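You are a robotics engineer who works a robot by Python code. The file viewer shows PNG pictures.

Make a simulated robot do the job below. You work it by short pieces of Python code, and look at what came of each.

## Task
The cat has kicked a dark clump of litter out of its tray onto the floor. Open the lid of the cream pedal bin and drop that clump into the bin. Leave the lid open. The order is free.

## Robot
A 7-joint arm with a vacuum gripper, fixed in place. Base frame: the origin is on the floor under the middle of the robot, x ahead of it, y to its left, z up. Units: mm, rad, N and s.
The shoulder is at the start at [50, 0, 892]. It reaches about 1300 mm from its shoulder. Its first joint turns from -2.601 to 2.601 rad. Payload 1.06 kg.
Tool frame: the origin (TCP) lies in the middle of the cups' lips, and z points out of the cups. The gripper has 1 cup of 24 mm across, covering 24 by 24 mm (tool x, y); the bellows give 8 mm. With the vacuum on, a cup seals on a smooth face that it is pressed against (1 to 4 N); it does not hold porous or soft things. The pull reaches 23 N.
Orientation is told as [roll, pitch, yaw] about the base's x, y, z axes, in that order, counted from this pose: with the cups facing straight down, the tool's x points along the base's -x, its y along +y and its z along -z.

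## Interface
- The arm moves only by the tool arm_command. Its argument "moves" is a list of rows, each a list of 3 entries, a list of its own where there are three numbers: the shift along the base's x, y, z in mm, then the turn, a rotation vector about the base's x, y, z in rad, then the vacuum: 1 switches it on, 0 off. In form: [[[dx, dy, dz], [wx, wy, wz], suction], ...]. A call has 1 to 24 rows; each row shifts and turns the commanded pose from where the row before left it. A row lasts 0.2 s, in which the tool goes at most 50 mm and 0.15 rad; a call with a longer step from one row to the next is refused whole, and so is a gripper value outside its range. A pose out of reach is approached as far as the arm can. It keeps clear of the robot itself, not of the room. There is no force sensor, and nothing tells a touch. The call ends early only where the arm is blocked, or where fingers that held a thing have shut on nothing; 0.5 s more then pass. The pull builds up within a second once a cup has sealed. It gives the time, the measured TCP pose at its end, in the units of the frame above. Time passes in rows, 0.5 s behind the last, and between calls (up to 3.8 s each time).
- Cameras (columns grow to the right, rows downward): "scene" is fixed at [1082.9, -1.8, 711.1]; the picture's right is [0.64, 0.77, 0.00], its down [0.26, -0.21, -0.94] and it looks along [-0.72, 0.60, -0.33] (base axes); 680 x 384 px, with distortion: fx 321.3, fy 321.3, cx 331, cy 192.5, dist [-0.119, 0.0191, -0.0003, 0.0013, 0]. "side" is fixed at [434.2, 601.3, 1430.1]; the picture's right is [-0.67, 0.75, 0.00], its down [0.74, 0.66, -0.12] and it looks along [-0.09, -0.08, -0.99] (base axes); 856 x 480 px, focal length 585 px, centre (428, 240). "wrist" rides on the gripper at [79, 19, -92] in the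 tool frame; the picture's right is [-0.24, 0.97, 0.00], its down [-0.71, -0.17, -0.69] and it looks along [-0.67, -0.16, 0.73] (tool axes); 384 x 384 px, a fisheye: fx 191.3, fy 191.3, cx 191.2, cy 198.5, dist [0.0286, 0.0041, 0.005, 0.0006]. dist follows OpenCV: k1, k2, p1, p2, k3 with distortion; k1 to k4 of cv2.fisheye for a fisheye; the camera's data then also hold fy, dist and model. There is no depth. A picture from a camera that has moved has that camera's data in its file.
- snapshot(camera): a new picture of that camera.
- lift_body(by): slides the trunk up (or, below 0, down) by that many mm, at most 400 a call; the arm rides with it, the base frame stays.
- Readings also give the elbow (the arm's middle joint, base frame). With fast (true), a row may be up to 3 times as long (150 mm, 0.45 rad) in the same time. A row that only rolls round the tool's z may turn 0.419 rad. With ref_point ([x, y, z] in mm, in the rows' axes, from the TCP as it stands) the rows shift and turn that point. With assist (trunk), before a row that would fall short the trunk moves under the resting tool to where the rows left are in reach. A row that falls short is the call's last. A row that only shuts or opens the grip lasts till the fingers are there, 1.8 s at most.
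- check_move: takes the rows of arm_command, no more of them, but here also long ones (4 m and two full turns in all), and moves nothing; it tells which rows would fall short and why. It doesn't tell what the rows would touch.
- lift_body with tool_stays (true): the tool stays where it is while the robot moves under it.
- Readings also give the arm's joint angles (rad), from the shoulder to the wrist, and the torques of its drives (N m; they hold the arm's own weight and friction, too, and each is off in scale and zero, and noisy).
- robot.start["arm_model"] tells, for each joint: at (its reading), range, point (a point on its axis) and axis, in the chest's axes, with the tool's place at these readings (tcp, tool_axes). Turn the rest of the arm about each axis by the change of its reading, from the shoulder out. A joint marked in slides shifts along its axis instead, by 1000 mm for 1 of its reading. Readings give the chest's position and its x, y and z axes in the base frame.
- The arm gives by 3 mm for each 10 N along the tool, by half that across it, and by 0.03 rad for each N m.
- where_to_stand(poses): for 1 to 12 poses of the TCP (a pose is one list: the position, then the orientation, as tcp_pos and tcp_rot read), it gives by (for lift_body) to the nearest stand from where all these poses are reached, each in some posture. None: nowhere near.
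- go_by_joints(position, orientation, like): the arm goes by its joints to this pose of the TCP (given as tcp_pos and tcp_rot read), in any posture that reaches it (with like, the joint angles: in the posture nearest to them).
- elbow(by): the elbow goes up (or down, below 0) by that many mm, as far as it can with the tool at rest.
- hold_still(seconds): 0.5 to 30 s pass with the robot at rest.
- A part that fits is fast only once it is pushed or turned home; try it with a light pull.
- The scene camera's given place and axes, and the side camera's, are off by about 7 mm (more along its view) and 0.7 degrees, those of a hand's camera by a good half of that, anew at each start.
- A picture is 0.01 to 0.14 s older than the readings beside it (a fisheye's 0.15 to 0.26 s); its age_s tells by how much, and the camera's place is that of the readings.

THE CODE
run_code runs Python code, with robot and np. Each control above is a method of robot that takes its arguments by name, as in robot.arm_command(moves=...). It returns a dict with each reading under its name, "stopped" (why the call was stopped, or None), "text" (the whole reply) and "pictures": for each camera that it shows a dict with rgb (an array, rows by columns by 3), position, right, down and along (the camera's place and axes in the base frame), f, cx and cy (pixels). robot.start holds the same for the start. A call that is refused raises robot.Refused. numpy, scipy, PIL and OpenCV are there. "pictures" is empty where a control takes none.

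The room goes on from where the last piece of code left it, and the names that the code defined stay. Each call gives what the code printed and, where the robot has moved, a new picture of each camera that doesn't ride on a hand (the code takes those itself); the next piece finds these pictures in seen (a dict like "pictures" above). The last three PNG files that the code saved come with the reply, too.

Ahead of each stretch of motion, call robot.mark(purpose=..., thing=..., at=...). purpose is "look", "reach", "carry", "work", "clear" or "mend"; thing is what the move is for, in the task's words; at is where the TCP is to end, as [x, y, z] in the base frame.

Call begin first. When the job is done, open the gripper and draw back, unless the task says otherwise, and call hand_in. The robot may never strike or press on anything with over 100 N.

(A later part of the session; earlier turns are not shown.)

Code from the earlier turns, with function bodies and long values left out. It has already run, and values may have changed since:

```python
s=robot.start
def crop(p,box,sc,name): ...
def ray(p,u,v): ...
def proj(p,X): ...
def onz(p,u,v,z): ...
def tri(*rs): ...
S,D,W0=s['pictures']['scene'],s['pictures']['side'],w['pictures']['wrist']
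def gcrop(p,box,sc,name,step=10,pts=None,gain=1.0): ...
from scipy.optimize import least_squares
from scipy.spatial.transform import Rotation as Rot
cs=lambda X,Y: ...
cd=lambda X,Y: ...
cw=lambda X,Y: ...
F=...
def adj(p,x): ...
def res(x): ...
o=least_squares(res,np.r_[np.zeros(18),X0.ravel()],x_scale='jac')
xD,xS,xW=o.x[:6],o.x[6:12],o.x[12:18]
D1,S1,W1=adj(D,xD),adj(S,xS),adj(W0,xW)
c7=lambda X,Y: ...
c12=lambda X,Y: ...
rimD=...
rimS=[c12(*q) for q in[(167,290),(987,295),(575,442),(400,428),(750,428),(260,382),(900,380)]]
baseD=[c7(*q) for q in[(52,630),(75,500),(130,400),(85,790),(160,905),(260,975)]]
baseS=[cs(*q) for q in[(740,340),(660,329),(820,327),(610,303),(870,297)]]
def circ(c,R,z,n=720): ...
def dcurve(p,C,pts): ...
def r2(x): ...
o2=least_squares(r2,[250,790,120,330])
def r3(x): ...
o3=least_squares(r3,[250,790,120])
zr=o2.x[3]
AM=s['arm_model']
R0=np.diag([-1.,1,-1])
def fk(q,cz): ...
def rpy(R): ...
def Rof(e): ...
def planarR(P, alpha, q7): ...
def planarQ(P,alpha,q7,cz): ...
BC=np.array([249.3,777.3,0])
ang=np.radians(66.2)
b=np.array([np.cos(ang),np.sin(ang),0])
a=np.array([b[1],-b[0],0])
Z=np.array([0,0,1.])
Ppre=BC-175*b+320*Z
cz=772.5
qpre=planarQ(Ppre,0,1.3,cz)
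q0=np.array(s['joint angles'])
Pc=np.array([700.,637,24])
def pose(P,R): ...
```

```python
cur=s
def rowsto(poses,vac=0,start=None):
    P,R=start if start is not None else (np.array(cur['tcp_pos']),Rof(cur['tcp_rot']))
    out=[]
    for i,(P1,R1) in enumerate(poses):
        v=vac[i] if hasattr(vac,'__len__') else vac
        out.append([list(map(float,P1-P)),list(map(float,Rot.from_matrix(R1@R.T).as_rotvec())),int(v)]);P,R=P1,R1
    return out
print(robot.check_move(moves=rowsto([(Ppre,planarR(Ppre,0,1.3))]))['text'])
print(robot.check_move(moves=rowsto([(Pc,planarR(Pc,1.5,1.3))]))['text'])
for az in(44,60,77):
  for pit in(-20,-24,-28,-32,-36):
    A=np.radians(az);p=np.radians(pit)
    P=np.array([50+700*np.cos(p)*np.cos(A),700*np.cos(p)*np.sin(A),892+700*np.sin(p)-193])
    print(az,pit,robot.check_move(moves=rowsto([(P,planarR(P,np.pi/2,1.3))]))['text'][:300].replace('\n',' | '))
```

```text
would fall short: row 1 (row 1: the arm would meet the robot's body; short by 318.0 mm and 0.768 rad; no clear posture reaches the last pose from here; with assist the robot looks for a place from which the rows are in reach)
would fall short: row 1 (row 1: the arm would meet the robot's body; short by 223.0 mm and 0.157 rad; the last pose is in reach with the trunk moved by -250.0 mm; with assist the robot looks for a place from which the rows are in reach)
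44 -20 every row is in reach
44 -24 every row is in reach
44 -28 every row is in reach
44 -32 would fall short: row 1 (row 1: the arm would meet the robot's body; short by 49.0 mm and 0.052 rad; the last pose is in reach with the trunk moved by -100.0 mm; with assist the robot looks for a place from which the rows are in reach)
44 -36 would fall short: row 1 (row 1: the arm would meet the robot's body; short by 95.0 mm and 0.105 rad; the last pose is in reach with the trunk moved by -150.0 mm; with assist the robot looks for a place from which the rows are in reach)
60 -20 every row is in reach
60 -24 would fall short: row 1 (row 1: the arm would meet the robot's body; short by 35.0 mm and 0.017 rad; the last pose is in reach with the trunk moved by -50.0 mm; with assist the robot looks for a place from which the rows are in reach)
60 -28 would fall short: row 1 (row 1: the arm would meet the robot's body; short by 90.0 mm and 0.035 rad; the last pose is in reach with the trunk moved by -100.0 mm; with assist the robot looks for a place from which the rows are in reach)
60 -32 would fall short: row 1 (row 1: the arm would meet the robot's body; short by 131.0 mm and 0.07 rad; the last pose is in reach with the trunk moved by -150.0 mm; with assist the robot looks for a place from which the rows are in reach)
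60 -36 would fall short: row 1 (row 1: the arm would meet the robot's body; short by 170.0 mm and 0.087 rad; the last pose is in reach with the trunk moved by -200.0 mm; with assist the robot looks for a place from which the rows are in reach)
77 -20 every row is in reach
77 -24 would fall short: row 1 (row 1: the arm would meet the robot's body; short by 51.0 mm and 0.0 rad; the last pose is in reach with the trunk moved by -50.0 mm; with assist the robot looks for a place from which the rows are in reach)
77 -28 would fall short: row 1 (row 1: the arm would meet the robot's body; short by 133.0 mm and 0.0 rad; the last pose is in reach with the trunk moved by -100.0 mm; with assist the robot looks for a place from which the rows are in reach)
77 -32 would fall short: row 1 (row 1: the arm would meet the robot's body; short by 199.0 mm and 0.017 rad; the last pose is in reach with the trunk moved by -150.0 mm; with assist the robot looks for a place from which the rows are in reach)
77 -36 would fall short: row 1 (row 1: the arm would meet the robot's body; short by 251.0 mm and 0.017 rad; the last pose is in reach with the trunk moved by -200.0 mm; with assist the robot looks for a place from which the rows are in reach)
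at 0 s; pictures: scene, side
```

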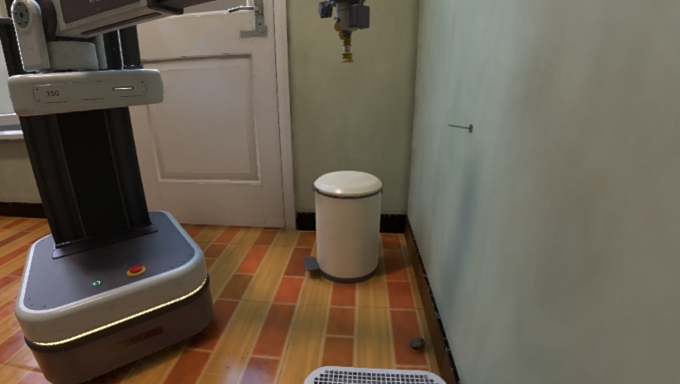

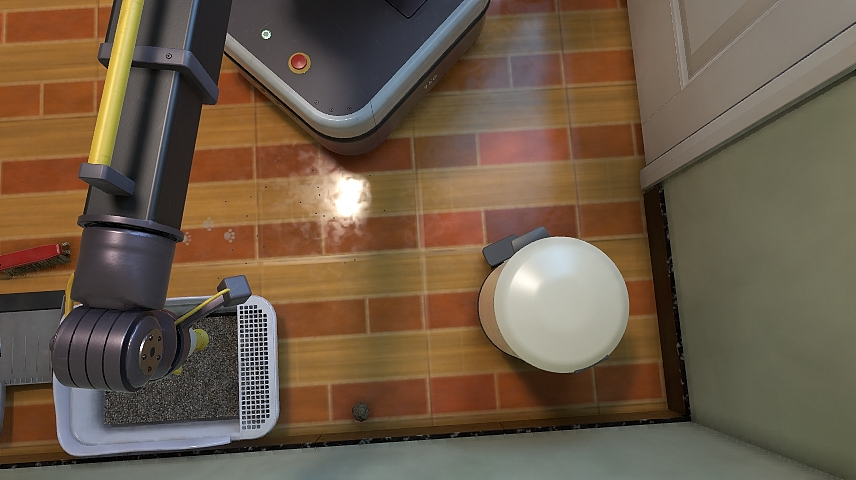

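```python
from scipy.spatial.transform import Slerp
def toolR(psi,al,roll=0):
    psi,al=np.radians(psi),np.radians(al)
    z=np.array([np.cos(al)*np.cos(psi),np.cos(al)*np.sin(psi),-np.sin(al)]);x=np.array([-np.sin(psi),np.cos(psi),0])
    return np.c_[x,np.cross(z,x),z]@Rot.from_euler('z',roll,degrees=True).as_matrix()
def ik(P,R,cz,q):
    def f(x):
        p,r,_=fk([x[0],x[1],x[2],x[2],*x[3:]],cz);return np.r_[p-P,200*Rot.from_matrix(r@R.T).as_rotvec()]
    x=least_squares(f,np.delete(np.array(q),3)).x;return np.insert(x,3,x[2])
def ease(n,ramp=.25):
    t=(np.arange(n)+.5)/n;v=np.minimum(1,np.minimum(t,1-t)/ramp);v=np.sin(v*np.pi/2);return np.cumsum(v)/v.sum()
def bez(C,us):
    from scipy.special import comb
    C=np.array(C,float);n=len(C)-1;t=np.linspace(0,1,600)[:,None]
    B=sum(comb(n,i)*t**i*(1-t)**(n-i)*C[i] for i in range(n+1))
    L=np.r_[0,np.cumsum(np.linalg.norm(np.diff(B,axis=0),axis=1))];L/=L[-1]
    return np.array([np.interp(us,L,B[:,k]) for k in range(3)]).T
def sl(Ra,Rb,us):return Slerp([0,1],Rot.from_matrix([Ra,Rb]))(np.clip(us,0,1)).as_matrix()
def report(poses,cz,q,start):
    rows=rowsto(poses,0,start)
    for (P,R),r in zip(poses,rows):
        q=ik(P,R,cz,q);wc=P-193*R[:,2]
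        print(np.round(P),'q',np.round(q,2),'step %.0f %.3f'%(np.linalg.norm(r[0]),np.linalg.norm(r[1])),'bin %.0f wall %.0f/%.0f'%(np.linalg.norm((P-BC)[:2]),(1415-P[0]-P[1])/2**.5,(1415-wc[0]-wc[1])/2**.5))
Rh=toolR(100,12);th=Rh[:,2]*[1,1,0];th/=np.linalg.norm(th)
Pin=BC-133*b+320*Z;Ppre=Pin-32*th+6*a
Pst=np.array(s['tcp_pos'])-375*Z;Rst=Rof(s['tcp_rot'])
us=ease(16)
def path1(Pst,Rst):return list(zip(bez([Pst,Ppre+np.array([60,-75,3]),Ppre],us),sl(Rst,Rh,us)))
p1=path1(Pst,Rst);report(p1,517.5,q0,(Pst,Rst))
print(robot.check_move(moves=rowsto(p1+[(Pin,Rh),(BC+130*b+590*Z,Rh)],0,(Pst,Rst)))['text'])
print(robot.where_to_stand(poses=[pose(Ppre,Rh),pose(*p1[10]),pose(Pc,planarR(Pc,1.5,1.3))])['text'])
```

```text
[621. 425. 371.] q [-0.64  1.64  0.12  0.12  0.02 -1.63  0.64] step 7 0.020 bin 512 wall 261/263
[602. 432. 369.] q [-0.65  1.63  0.11  0.11  0.07 -1.59  0.64] step 20 0.058 bin 494 wall 269/279
[574. 441. 365.] q [-0.66  1.63  0.1   0.1   0.14 -1.54  0.65] step 30 0.087 bin 467 wall 282/302
[542. 453. 361.] q [-0.68  1.62  0.08  0.08  0.22 -1.47  0.65] step 35 0.102 bin 436 wall 297/329
[508. 466. 356.] q [-0.71  1.6   0.07  0.07  0.31 -1.4   0.64] step 36 0.104 bin 405 wall 312/356
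[475. 478. 352.] q [-0.73  1.58  0.05  0.05  0.39 -1.31  0.63] step 36 0.104 bin 374 wall 327/381
[441. 491. 347.] q [-0.76  1.56  0.04  0.04  0.48 -1.22  0.61] step 36 0.104 bin 344 wall 341/406
[408. 505. 343.] q [-0.8   1.53  0.03  0.03  0.58 -1.13  0.58] step 36 0.104 bin 315 wall 355/429
[376. 519. 339.] q [-0.84  1.49  0.02  0.02  0.68 -1.03  0.53] step 36 0.104 bin 287 wall 368/451
[343. 534. 335.] q [-0.89  1.45  0.01  0.01  0.79 -0.93  0.47] step 36 0.104 bin 261 wall 380/471
[311. 550. 331.] q [-0.94  1.4   0.01  0.01  0.93 -0.82  0.37] step 36 0.104 bin 236 wall 392/488
[280. 567. 327.] q [-1.    1.36  0.    0.    1.09 -0.73  0.25] step 36 0.104 bin 213 wall 402/504
[250. 585. 324.] q [-1.06  1.31  0.    0.    1.29 -0.65  0.08] step 35 0.102 bin 192 wall 410/515
[226. 603. 321.] q [-1.11  1.28  0.01  0.01  1.49 -0.6  -0.09] step 30 0.087 bin 176 wall 415/522
[211. 616. 320.] q [-1.15  1.26  0.01  0.01  1.63 -0.58 -0.22] step 20 0.058 bin 165 wall 415/523
[207. 622. 320.] q [-1.16  1.25  0.01  0.01  1.68 -0.57 -0.26] step 7 0.020 bin 161 wall 415/523
would fall short: row 12, 13 (row 12: joint 3, 4 at its end (1 is at the shoulder); short by 25.0 mm and 0.07 rad; another posture of the arm reaches the last pose; with assist the robot looks for a place from which the rows are in reach)
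by: None
at 0 s; pictures: scene, side
```

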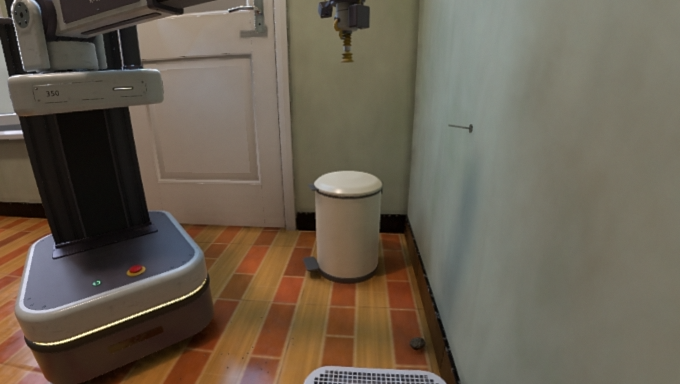

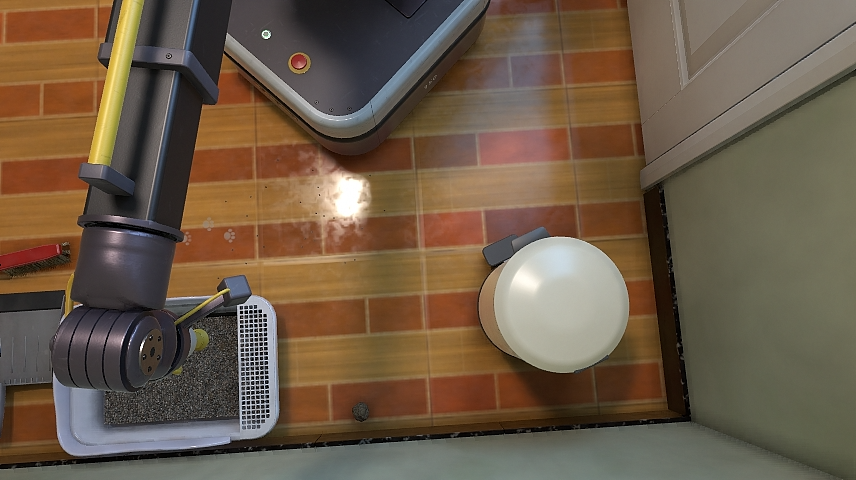

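```python
Rh=toolR(102,14);th=Rh[:,2]*[1,1,0];th/=np.linalg.norm(th)
Pin=BC-133*b+320*Z;Ppre=Pin-30*th+6*a
def path1(Pst,Rst):return list(zip(bez([Pst,Ppre+np.array([190,-82,10]),Ppre],us),sl(Rst,Rh,us)))
p1=path1(Pst,Rst);report(p1,517.5,q0,(Pst,Rst))
print(robot.check_move(moves=rowsto(p1+[(Pin,Rh),(BC+130*b+590*Z,Rh)],0,(Pst,Rst)))['text'])
print(robot.check_move(moves=rowsto([(Ppre,Rh)]))['text'])
print(robot.check_move(moves=rowsto([(Pin,Rh)]))['text'])
```

```text
[622. 426. 371.] q [-0.64  1.64  0.12  0.12  0.02 -1.63  0.64] step 7 0.020 bin 512 wall 260/262
[604. 435. 368.] q [-0.65  1.63  0.11  0.11  0.07 -1.59  0.64] step 20 0.057 bin 493 wall 266/275
[578. 448. 363.] q [-0.67  1.62  0.1   0.1   0.14 -1.54  0.65] step 30 0.085 bin 465 wall 275/294
[547. 464. 358.] q [-0.69  1.61  0.09  0.09  0.22 -1.47  0.65] step 35 0.100 bin 432 wall 286/316
[515. 480. 353.] q [-0.72  1.6   0.08  0.08  0.3  -1.4   0.65] step 36 0.102 bin 399 wall 297/338
[484. 496. 348.] q [-0.75  1.58  0.06  0.06  0.39 -1.32  0.63] step 36 0.102 bin 366 wall 308/360
[452. 511. 344.] q [-0.78  1.55  0.05  0.05  0.47 -1.23  0.61] step 36 0.102 bin 334 wall 320/381
[420. 527. 340.] q [-0.81  1.52  0.04  0.04  0.56 -1.14  0.58] step 36 0.102 bin 303 wall 331/402
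[388. 542. 336.] q [-0.85  1.49  0.03  0.03  0.66 -1.05  0.54] step 36 0.102 bin 273 wall 343/421
[356. 557. 332.] q [-0.9   1.46  0.03  0.03  0.77 -0.95  0.48] step 36 0.102 bin 245 wall 355/440
[323. 572. 329.] q [-0.94  1.42  0.02  0.02  0.89 -0.86  0.39] step 36 0.102 bin 218 wall 367/458
[291. 587. 326.] q [-1.    1.38  0.02  0.02  1.04 -0.77  0.28] step 36 0.102 bin 195 wall 380/476
[259. 601. 323.] q [-1.05  1.33  0.01  0.01  1.22 -0.69  0.13] step 35 0.100 bin 176 wall 392/491
[232. 613. 321.] q [-1.1   1.3   0.01  0.01  1.4  -0.64 -0.02] step 30 0.085 bin 165 wall 403/504
[214. 621. 320.] q [-1.14  1.28  0.01  0.01  1.53 -0.61 -0.14] step 20 0.057 bin 160 wall 410/512
[207. 624. 320.] q [-1.15  1.27  0.01  0.01  1.58 -0.61 -0.18] step 7 0.020 bin 159 wall 413/515
every row is in reach
would fall short: row 1 (row 1: the arm would meet the robot's body; short by 263.0 mm and 0.559 rad; the last pose is in reach with the trunk moved by -350.0 mm; with assist the robot looks for a place from which the rows are in reach)
would fall short: row 1 (row 1: the arm would meet the robot's body; short by 276.0 mm and 0.559 rad; the last pose is in reach with the trunk moved by -350.0 mm; with assist the robot looks for a place from which the rows are in reach)
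at 0 s; pictures: scene, side
```

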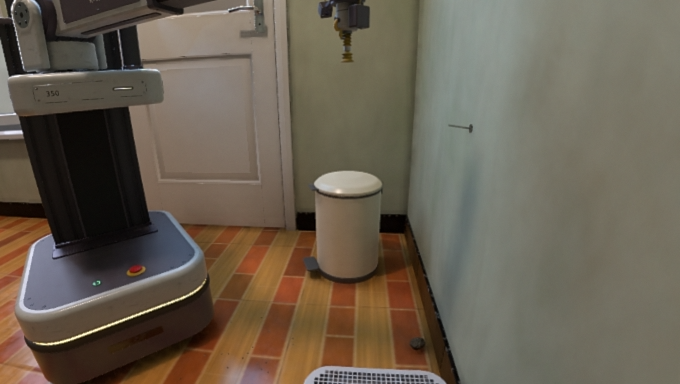

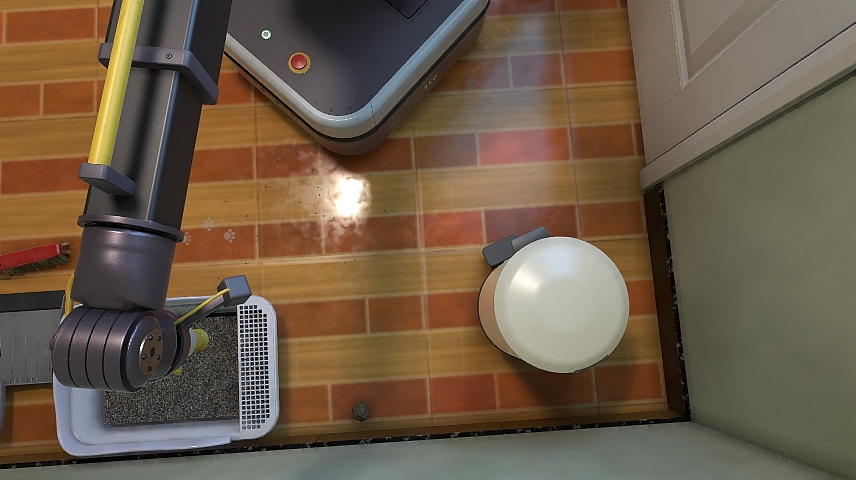

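```python
robot.mark(purpose='reach',thing='lid of the cream pedal bin',at=list(map(float,Pin)))
cur=robot.lift_body(by=-370);print(cur['text'])
W2=robot.snapshot(camera='wrist')['pictures']['wrist'];r_W2=cur
crop(W2,(0,0,384,384),2.5,'c.png')
Pst=np.array(cur['tcp_pos']);Rst=Rof(cur['tcp_rot'])
p1=path1(Pst,Rst)
print(robot.check_move(moves=rowsto(p1+[(Pin,Rh),(BC+130*b+590*Z,Rh)]))['text'])
```

```text
time_s: 5.1
tcp_pos: [626.0, 422.2, 378.9]
tcp_rot: [-0.001, 0.001, 0.0]
joint angles: [-0.634, 1.635, 0.119, 0.119, 0.0, -1.635, 0.634]
joint torques: [-2.24, 23.71, 1.46, -1.41, -0.05, 0.32, -0.02]
elbow: [546.2, 362.7, 564.9]
trunk travel left (down, up): [-17.0, 693.0]
chest position: [1.0, -0.8, 526.0]
chest axes: [[1.0, 0.0, 0.0], [0.0, 1.0, -0.0001], [0.0, 0.0001, 1.0]]
every row is in reach
at 5 s; pictures: scene, side, c.png
```

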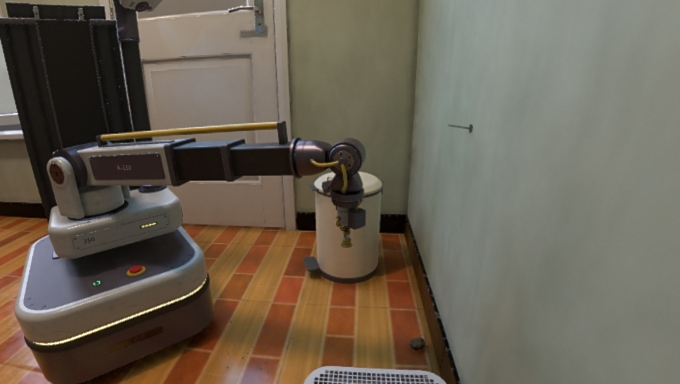

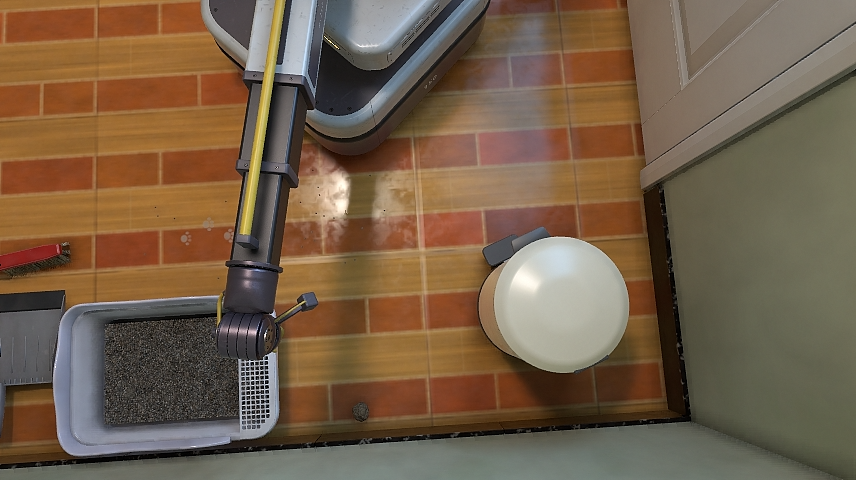

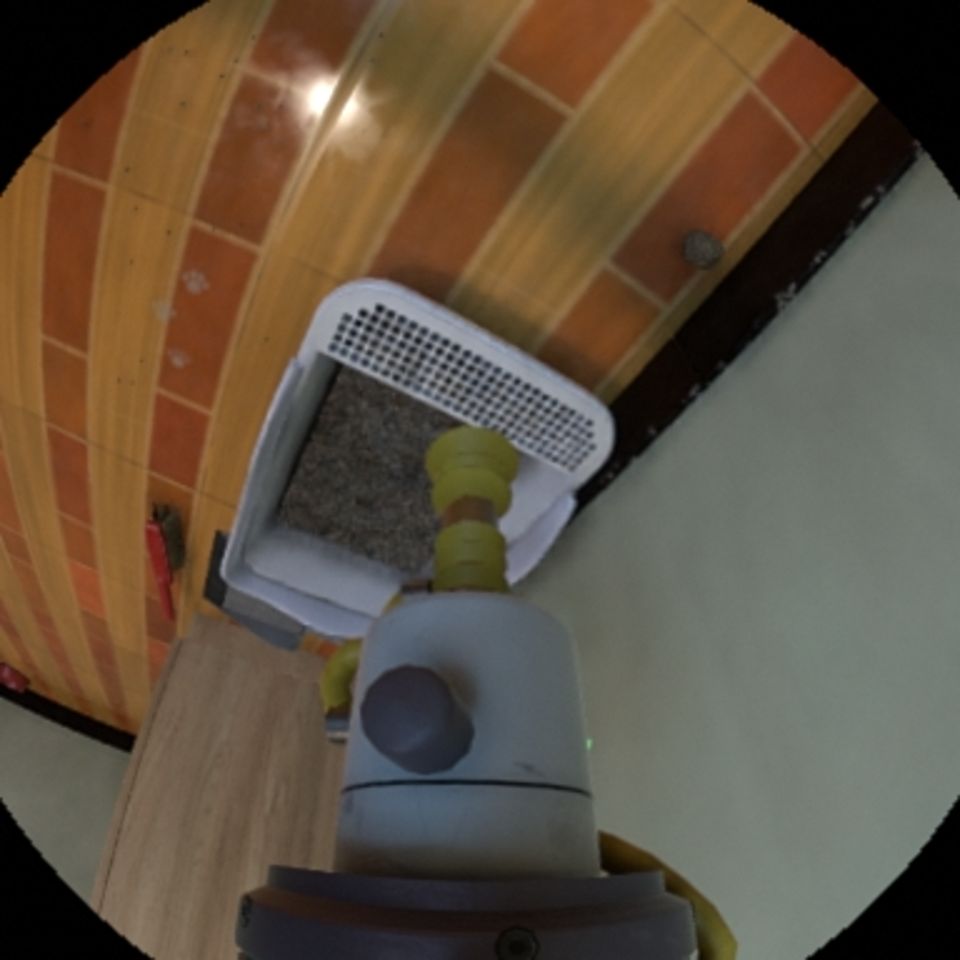

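```python
def go(poses,vac=0,start=None):
    global cur,cmd
    cur=robot.arm_command(moves=rowsto(poses,vac,start));cmd=poses[-1]
    print(cur['text']);print('stopped',cur['stopped'],'err',np.array(cur['tcp_pos'])-cmd[0],Rot.from_matrix(Rof(cur['tcp_rot'])@cmd[1].T).as_rotvec())
Rw0=Rof(s['tcp_rot'])
def wrist():
    p=robot.snapshot(camera='wrist')['pictures']['wrist'];M=Rof(cur['tcp_rot'])@Rw0.T
    q=adj(p,np.r_[M@xW[:3],M@xW[3:]]);q['raw']=p;q['tcp']=np.array(cur['tcp_pos']);q['R']=Rof(cur['tcp_rot']);return q
def fixed():
    return adj(robot.snapshot(camera='scene')['pictures']['scene'],xS),adj(robot.snapshot(camera='side')['pictures']['side'],xD)
Sa,Da=fixed();tcp_a=np.array(cur['tcp_pos'])
go(p1)
W3=wrist();Sb,Db=fixed()
tab=[[221.9,631.1,353],[162.5,659.4,353]]
gcrop(W3,(0,0,384,384),3,'c.png',20,pts=np.r_[proj(W3,circ(BC,125.4,347,120)),proj(W3,tab),proj(W3,cur['tcp_pos'])],gain=1.3)
gcrop(Sb,(250,150,400,230),8,'a.png',10,pts=proj(Sb,cur['tcp_pos']),gain=1.3)
```

```text
time_s: 8.7
tcp_pos: [206.7, 622.1, 319.5]
tcp_rot: [1.324, -0.003, 0.206]
joint angles: [-1.154, 1.251, 0.014, 0.014, 1.597, -0.6, -0.209]
joint torques: [-2.05, 16.91, -10.39, -11.04, 0.33, 0.05, 0.09]
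elbow: [204.6, 352.1, 399.8]
joints allow a turn about the tool's z of: [3.142, -2.793]
trunk travel left (down, up): [-17.0, 693.0]
chest position: [1.0, -0.8, 526.1]
chest axes: [[1.0, 0.0, 0.0], [0.0, 1.0, -0.0001], [0.0, 0.0001, 1.0]]
stopped None err [-0.656 -1.745 -0.5  ] [-0.002 -0.003 -0.003]
at 9 s; pictures: scene, side, c.png, a.png
```

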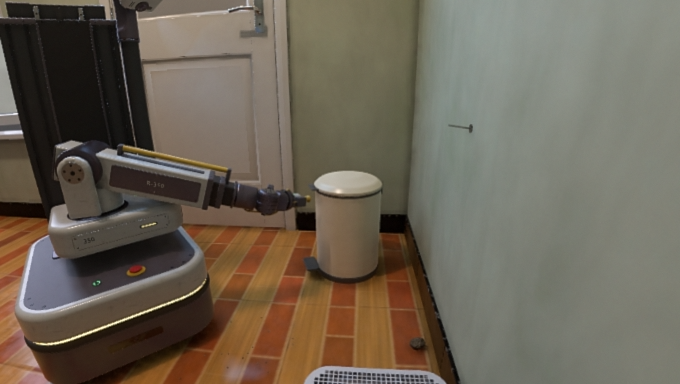

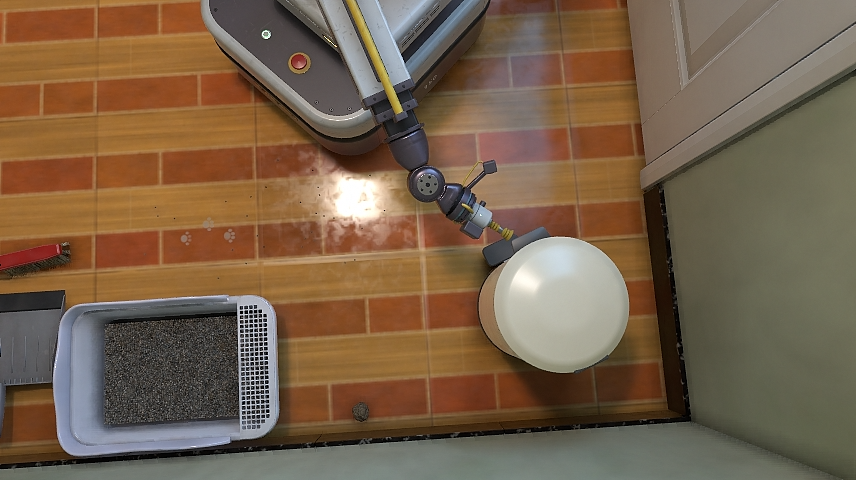

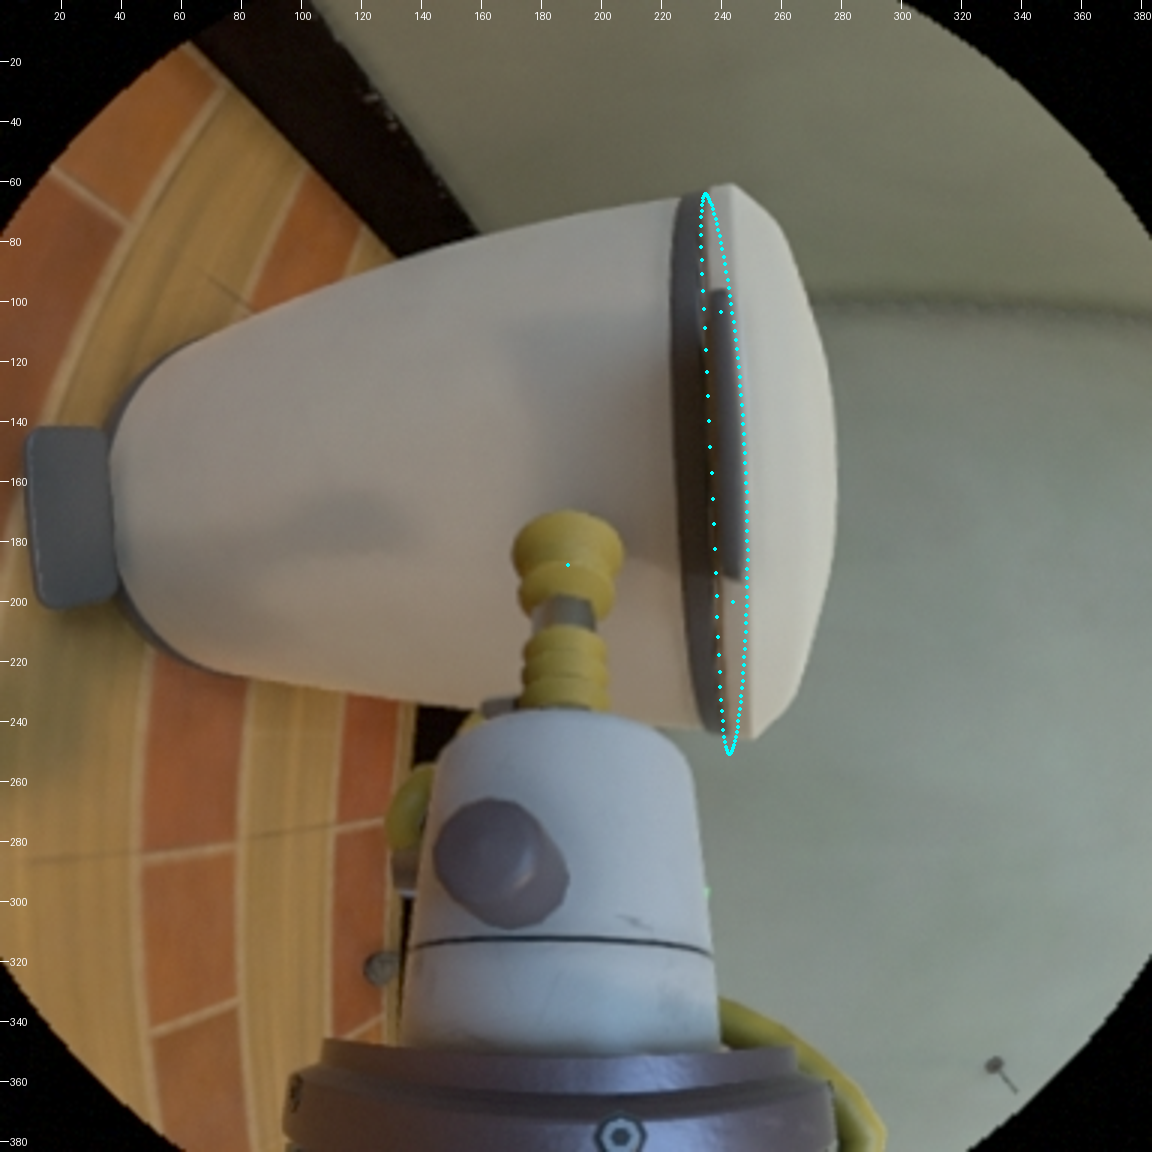

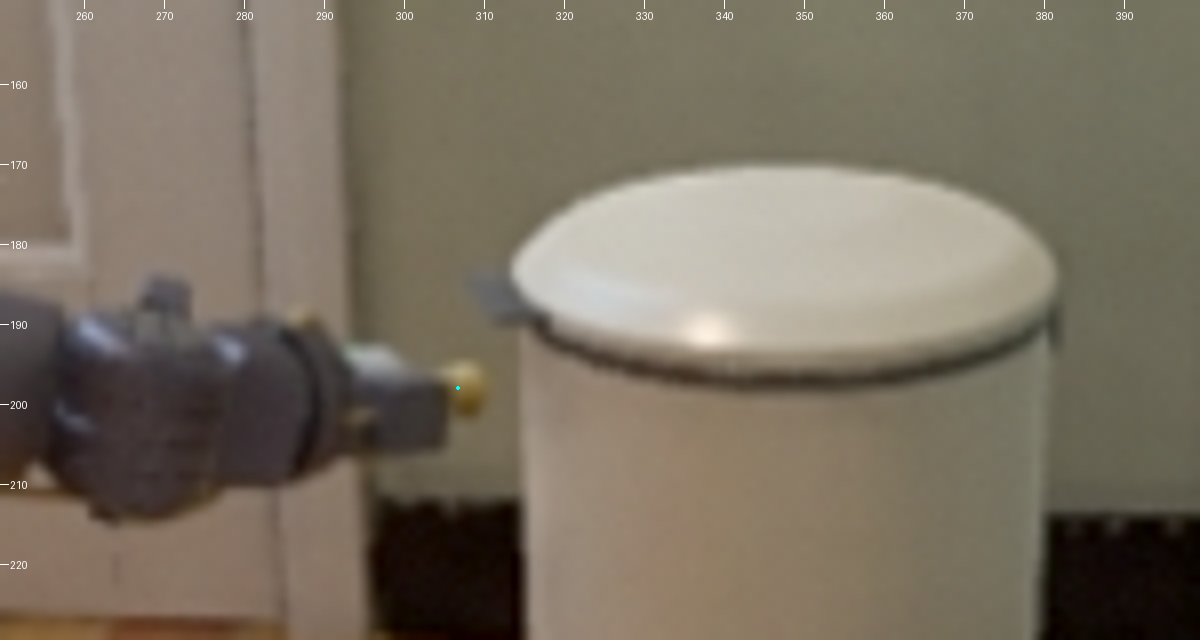

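```python
tcp_b=np.array(cur['tcp_pos']);R_b=Rof(cur['tcp_rot'])
def lip(P,R,r=12,dz=0,n=24):
    t=np.linspace(0,2*np.pi,n,endpoint=False);return P+(R@np.c_[r*np.cos(t),r*np.sin(t),np.full(n,dz)].T).T
gcrop(Db,(480,205,560,275),13,'a.png',10,pts=proj(Db,lip(tcp_b,R_b)))
gcrop(W3,(160,50,290,260),6,'b.png',10,pts=proj(W3,lip(tcp_b,R_b)),gain=1.5)
gcrop(Sa,(325,215,370,260),14,'c.png',10,pts=proj(Sa,lip(tcp_a,Rw0)),gain=1.3)
print(W3['raw']['position'],R_b.T@(W3['raw']['position']-tcp_b),Rw0.T@(W0['position']-np.array(s['tcp_pos'])),Rw0.T@(W2['position']-tcp_a))
```

```text
[147.1 524.5 361.4] [ 78.178  20.497 -91.114] [ 79.595  18.505 -95.139] [ 78.193  19.307 -93.341]
at 9 s; pictures: a.png, b.png, c.png
```

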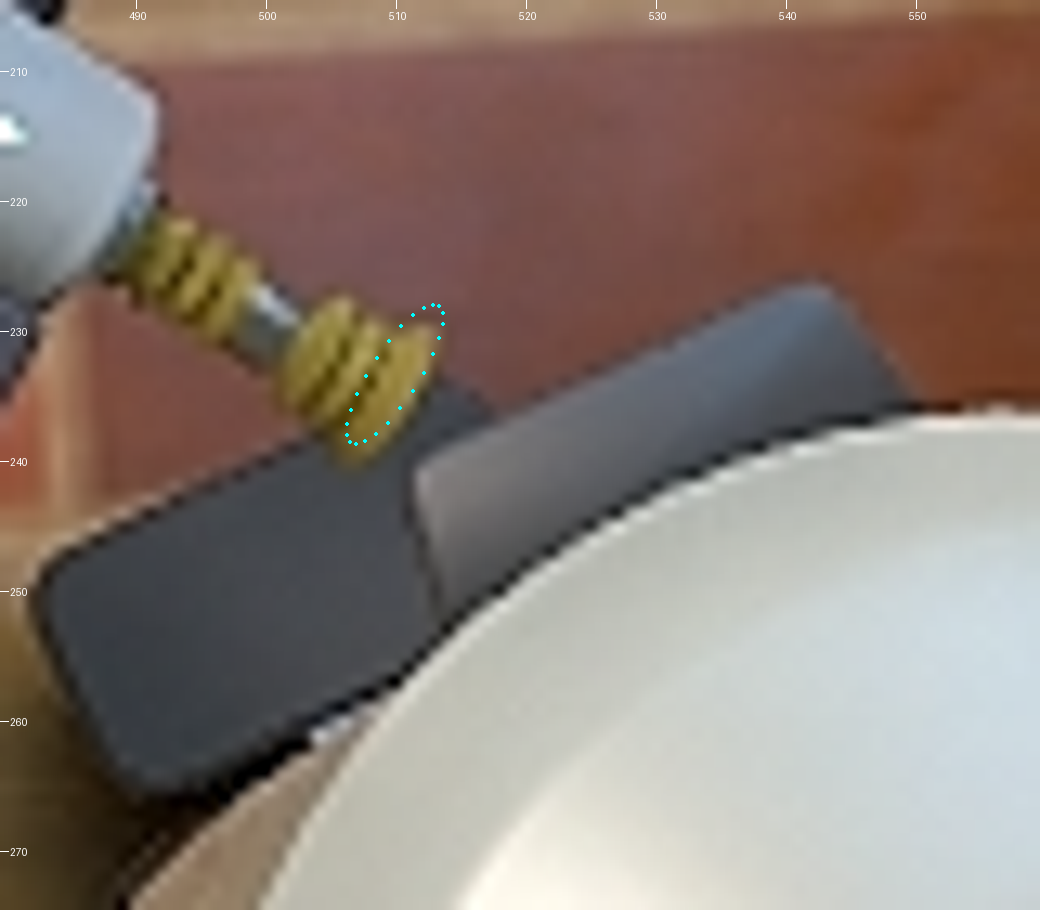

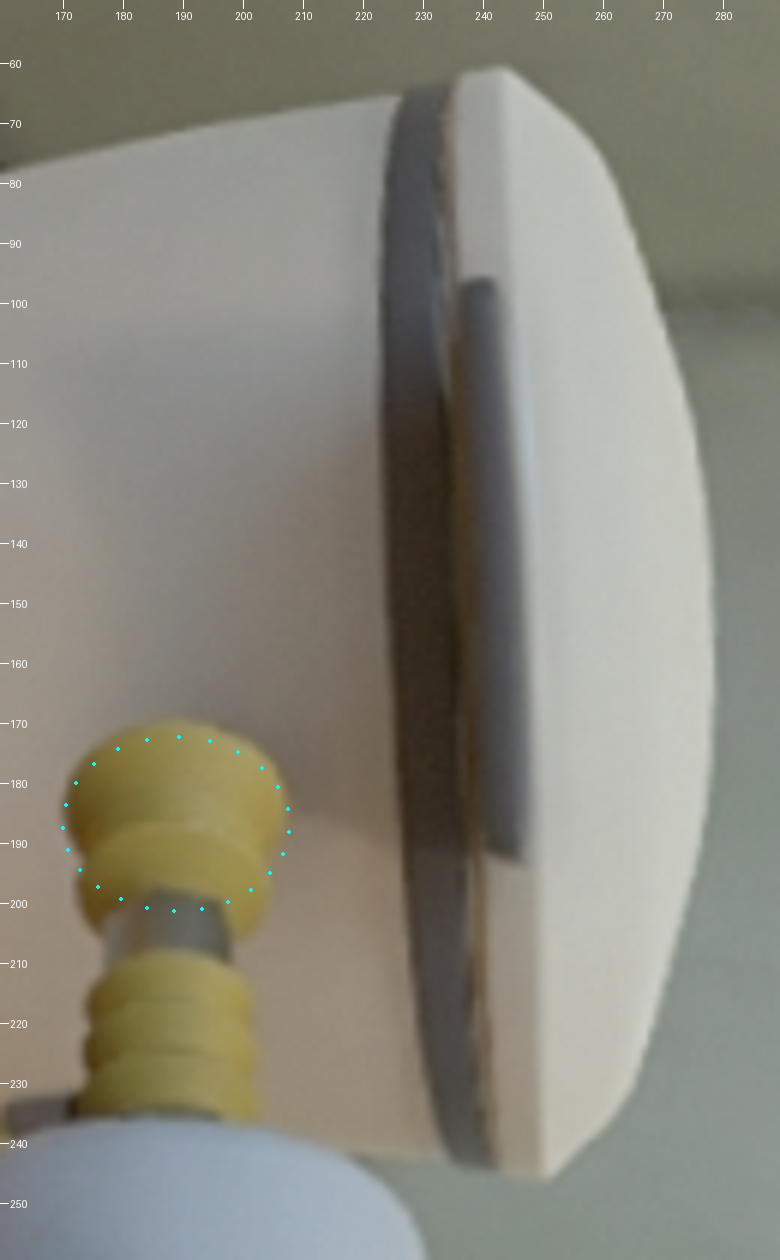

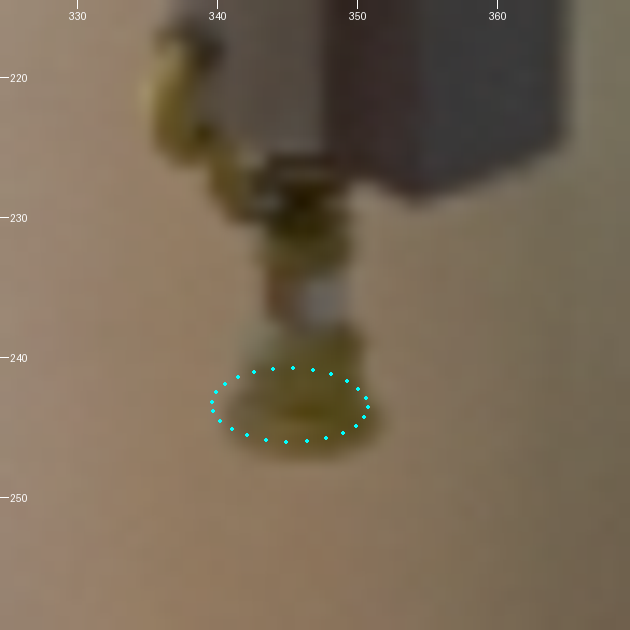

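```python
c25=lambda X,Y:(X/2.5-.5,Y/2.5-.5);c3=lambda X,Y:(X/3-.5,Y/3-.5)
W3r=W3['raw']
# floor obs in W2 / W3 (index into F)
FW2={0:(607,264),1:(667,308),2:(752,86),3:(807,148),6:(494,63),7:(572,113)}
FW3={0:(241,1002),1:None,2:None}
free={'clump':dict(D=(360.4,411.2),S=(417,343),W0=(245.6,77),W2=c25(702,249),W3=c3(380,968)),
 'nailA':dict(S=(471,128),W0=(339.5,172.5),W3=c3(995,1065)),'nailB':dict(S=(448,125),W0=(330,160.5),W3=c3(1018,1092)),
 't1':dict(D=(511.2,240.5),W3=(244,192.5)),'t2':dict(D=(542.6,226.2),W3=(239.5,96))}
fr0=np.array([[700,637,10],[758,656,619],[724,622,625],[222,631,353],[162,659,353.]])
def cams(x):
    out=dict(D=adj(D,x[:6]),S=adj(S,x[6:12]))
    for k,(p,R,j) in dict(W0=(W0,Rw0,0),W2=(W2,Rw0,1),W3=(W3r,R_b,2)).items():
        M=R@Rw0.T;out[k]=adj(p,np.r_[M@x[12:15]+x[18+6*j:21+6*j],M@x[15:18]+x[21+6*j:24+6*j]])
    return out
def res2(x):
    C=cams(x);P=np.c_[x[51:].reshape(-1,2),np.zeros(len(F))];r=[]
    for i,(f,X) in enumerate(zip(F,P)):
        r+=list((proj(C['D'],X)[0]-cd(*f[0]))/.5);r+=list((proj(C['S'],X)[0]-cs(*f[1]))/.5)
        if f[2]: r+=list((proj(C['W0'],X)[0]-cw(*f[2]))/.5)
        if i in FW2: r+=list((proj(C['W2'],X)[0]-c25(*FW2[i]))/.7)
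    for (n,ob),X in zip(free.items(),x[36:51].reshape(-1,3)):
        for k,uv in ob.items(): r+=list((proj(C[k],X)[0]-uv)/.7)
    for k,X,uv,sg in[('D',s['tcp_pos'],(197.6,339.3),1.3),('S',s['tcp_pos'],(347,61.5),.8),('S',tcp_a,(346.1,244.7),.7),('D',tcp_b,(509.5,234.8),.7),('S',tcp_b,(307.8,198),.7),('W3',tcp_b,(188.6,184.3),2),('W2',tcp_a,(188.6,184.3),2),('W0',s['tcp_pos'],(188.6,184.3),2)]:
        r+=list((proj(C[k],X)[0]-uv)/sg)
    for i,k in((0,1),(6,1),(12,.55)):
        r+=list(x[i:i+3]/(5*k));r+=list(x[i+3:i+6]/(.008*k))
    for j in range(3): r+=list(x[18+6*j:21+6*j]/1.2);r+=list(x[21+6*j:24+6*j]/.002)
    return np.array(r)
ob=least_squares(res2,np.r_[o.x[:18],np.zeros(18),fr0.ravel(),o.x[18:]],x_scale='jac')
print(ob.cost,len(ob.fun));print(ob.x[:36].reshape(-1,6));print(ob.x[36:51].reshape(-1,3));print(ob.fun[-52-30:-36])
xD,xS,xW=ob.x[:6],ob.x[6:12],ob.x[12:18];C=cams(ob.x);D1,S1=C['D'],C['S']
o2=least_squares(lambda x:[np.linalg.norm(onz(D1,*a_,353)[:2]-x[:2])-x[2] for a_ in rimD],[250,780,125]);print('lid',o2.x)
for n,q in dict(h1=(733,1105),h2=(973,992)).items():print(n,onz(D1,*c7(*q),349))
BCn=np.r_[o2.x[:2],0]
gcrop(C['W3'],(160,50,290,260),6,'b.png',10,pts=np.r_[proj(C['W3'],lip(tcp_b,R_b)),proj(C['W3'],circ(BCn,o2.x[2],349,150)),proj(C['W3'],circ(BCn,o2.x[2]-2,338,150))],gain=1.5)
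```

```text
38.484535918188 202
[[ 1.115 -0.385  7.006  0.002  0.012 -0.005]
 [-3.436  7.217 -0.258 -0.002  0.008  0.   ]
 [ 1.642  0.427  4.715 -0.003 -0.003  0.003]
 [-0.104  0.342 -0.2   -0.     0.001  0.001]
 [-0.472  0.633  0.413  0.001 -0.     0.001]
 [ 1.052 -0.682 -0.697 -0.002  0.001 -0.001]]
[[697.58  639.142   7.772]
 [756.385 656.593 621.151]
 [721.925 622.689 626.981]
 [219.199 631.703 353.933]
 [158.483 658.367 354.117]]
[ 0.986  0.148 -0.05   0.285  0.192  0.386  0.876 -0.059 -0.911  1.923
 -0.383 -0.059 -0.064  0.33  -0.34  -0.388  0.079 -0.566 -0.41  -0.134
 -0.307 -0.408  0.083 -0.026 -0.006  0.031  0.589 -0.598 -0.052  0.313
 -0.27   0.409  1.261  0.17  -0.612 -0.675 -0.75  -0.116 -0.519  0.497
  0.043 -0.232 -0.185 -0.336  0.784 -0.412]
lid [247.069 776.113 125.109]
h1 [326.996 875.407 349.   ]
h2 [262.971 904.217 349.   ]
at 9 s; pictures: b.png
```

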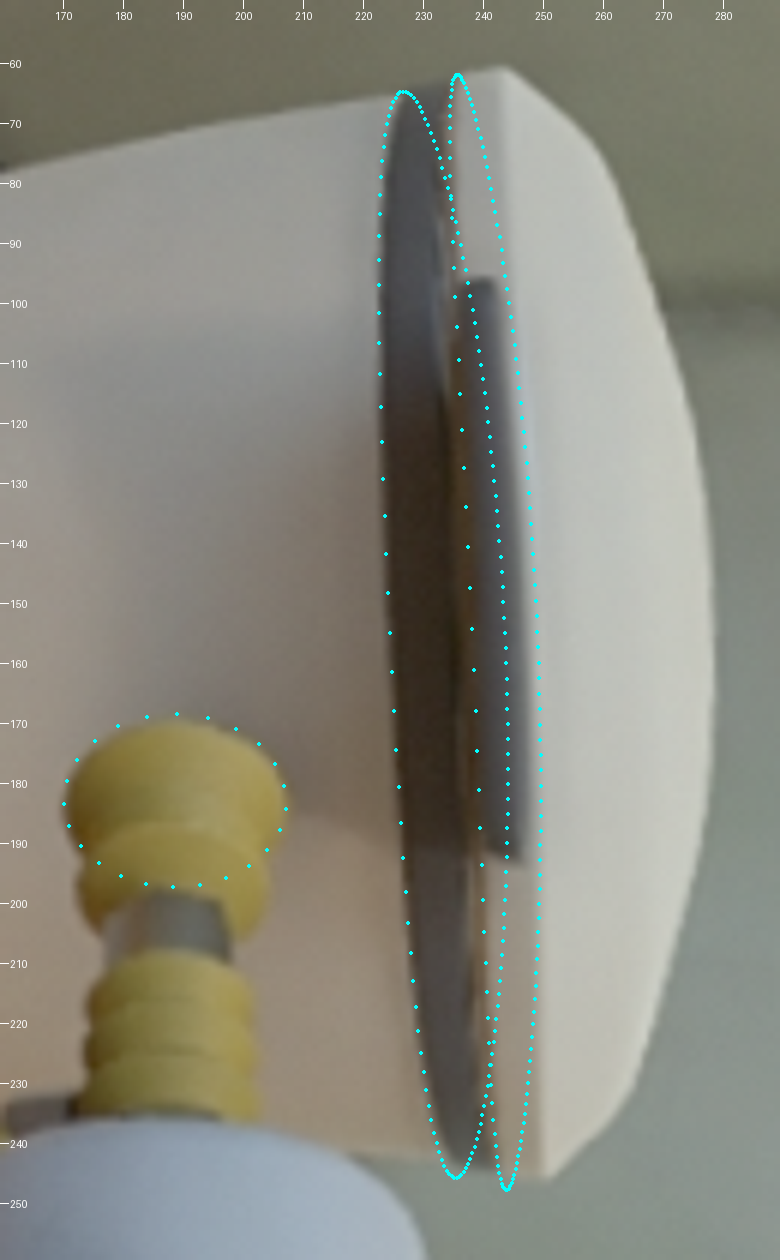

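```python
BC=BCn.copy();H=BC+121*b+349*Z
def arcP(thd,r,R=None,off=0):
    R=Rh if R is None else R
    t=np.radians(thd);er=-np.cos(t)*b+np.sin(t)*Z;m=np.sin(t)*b+np.cos(t)*Z
    return H+r*er-12*np.sqrt(1-(R[:,2]@m)**2)*m+off*a
rr=lambda t:np.interp(t,[0,10,50,100],[254.5,254.5,238,232])
P0=(cmd[0]+np.array(cur['tcp_pos']))/2
Pin=BC-133.5*b+326*Z
pts=[P0+(Pin-P0)*np.array([u,u,u*u]) for u in(.2,.55,.85,1)]+[arcP(t,rr(t)) for t in(-1.3,0,1.5,3.5,6.5,10.5,15.5,21,27,33,39,45,50,53.5,55)]
ps=[(P,Rh) for P in pts]
print(robot.check_move(moves=rowsto(ps,0,(P0,Rh)))['text'])
robot.mark(purpose='work',thing='lid of the cream pedal bin',at=list(map(float,arcP(92,rr(92)))))
go(ps,0,(P0,Rh))
W4=wrist();Sc,Dc=fixed()
def lidpts(thd,Hh=None,n=90):
    Hh=H if Hh is None else Hh
    Q=np.r_[circ(BC,125,349,n),[[219.2,631.7,352],[158.5,658.4,352]]]
    return Hh+Rot.from_rotvec(-a*np.radians(thd)).apply(Q-Hh)
gcrop(W4,(0,0,384,384),2.5,'c.png',20,pts=proj(W4,lidpts(55)),gain=1.3)
gcrop(Sc,(280,100,420,220),8,'a.png',10,pts=proj(Sc,lidpts(55)),gain=1.3)
gcrop(Dc,(470,215,690,415),5,'b.png',10,pts=proj(Dc,lidpts(55)))
```

```text
every row is in reach
time_s: 12.8
tcp_pos: [238.4, 753.9, 538.9]
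tcp_rot: [1.331, 0.0, 0.207]
joint angles: [-1.192, 1.667, 0.068, 0.068, 1.038, -0.674, 0.489]
joint torques: [-2.06, 20.27, 3.58, 0.36, 0.25, 0.8, -0.02]
elbow: [237.2, 472.9, 573.9]
joints allow a turn about the tool's z of: [2.443, -3.491]
trunk travel left (down, up): [-17.0, 693.0]
chest position: [1.0, -0.9, 526.1]
chest axes: [[1.0, 0.0, 0.0001], [0.0, 1.0, 0.0], [-0.0001, 0.0, 1.0]]
stopped None err [ 0.873 -0.578  1.371] [ 0.004  0.001 -0.002]
at 13 s; pictures: scene, side, c.png, a.png, b.png
```

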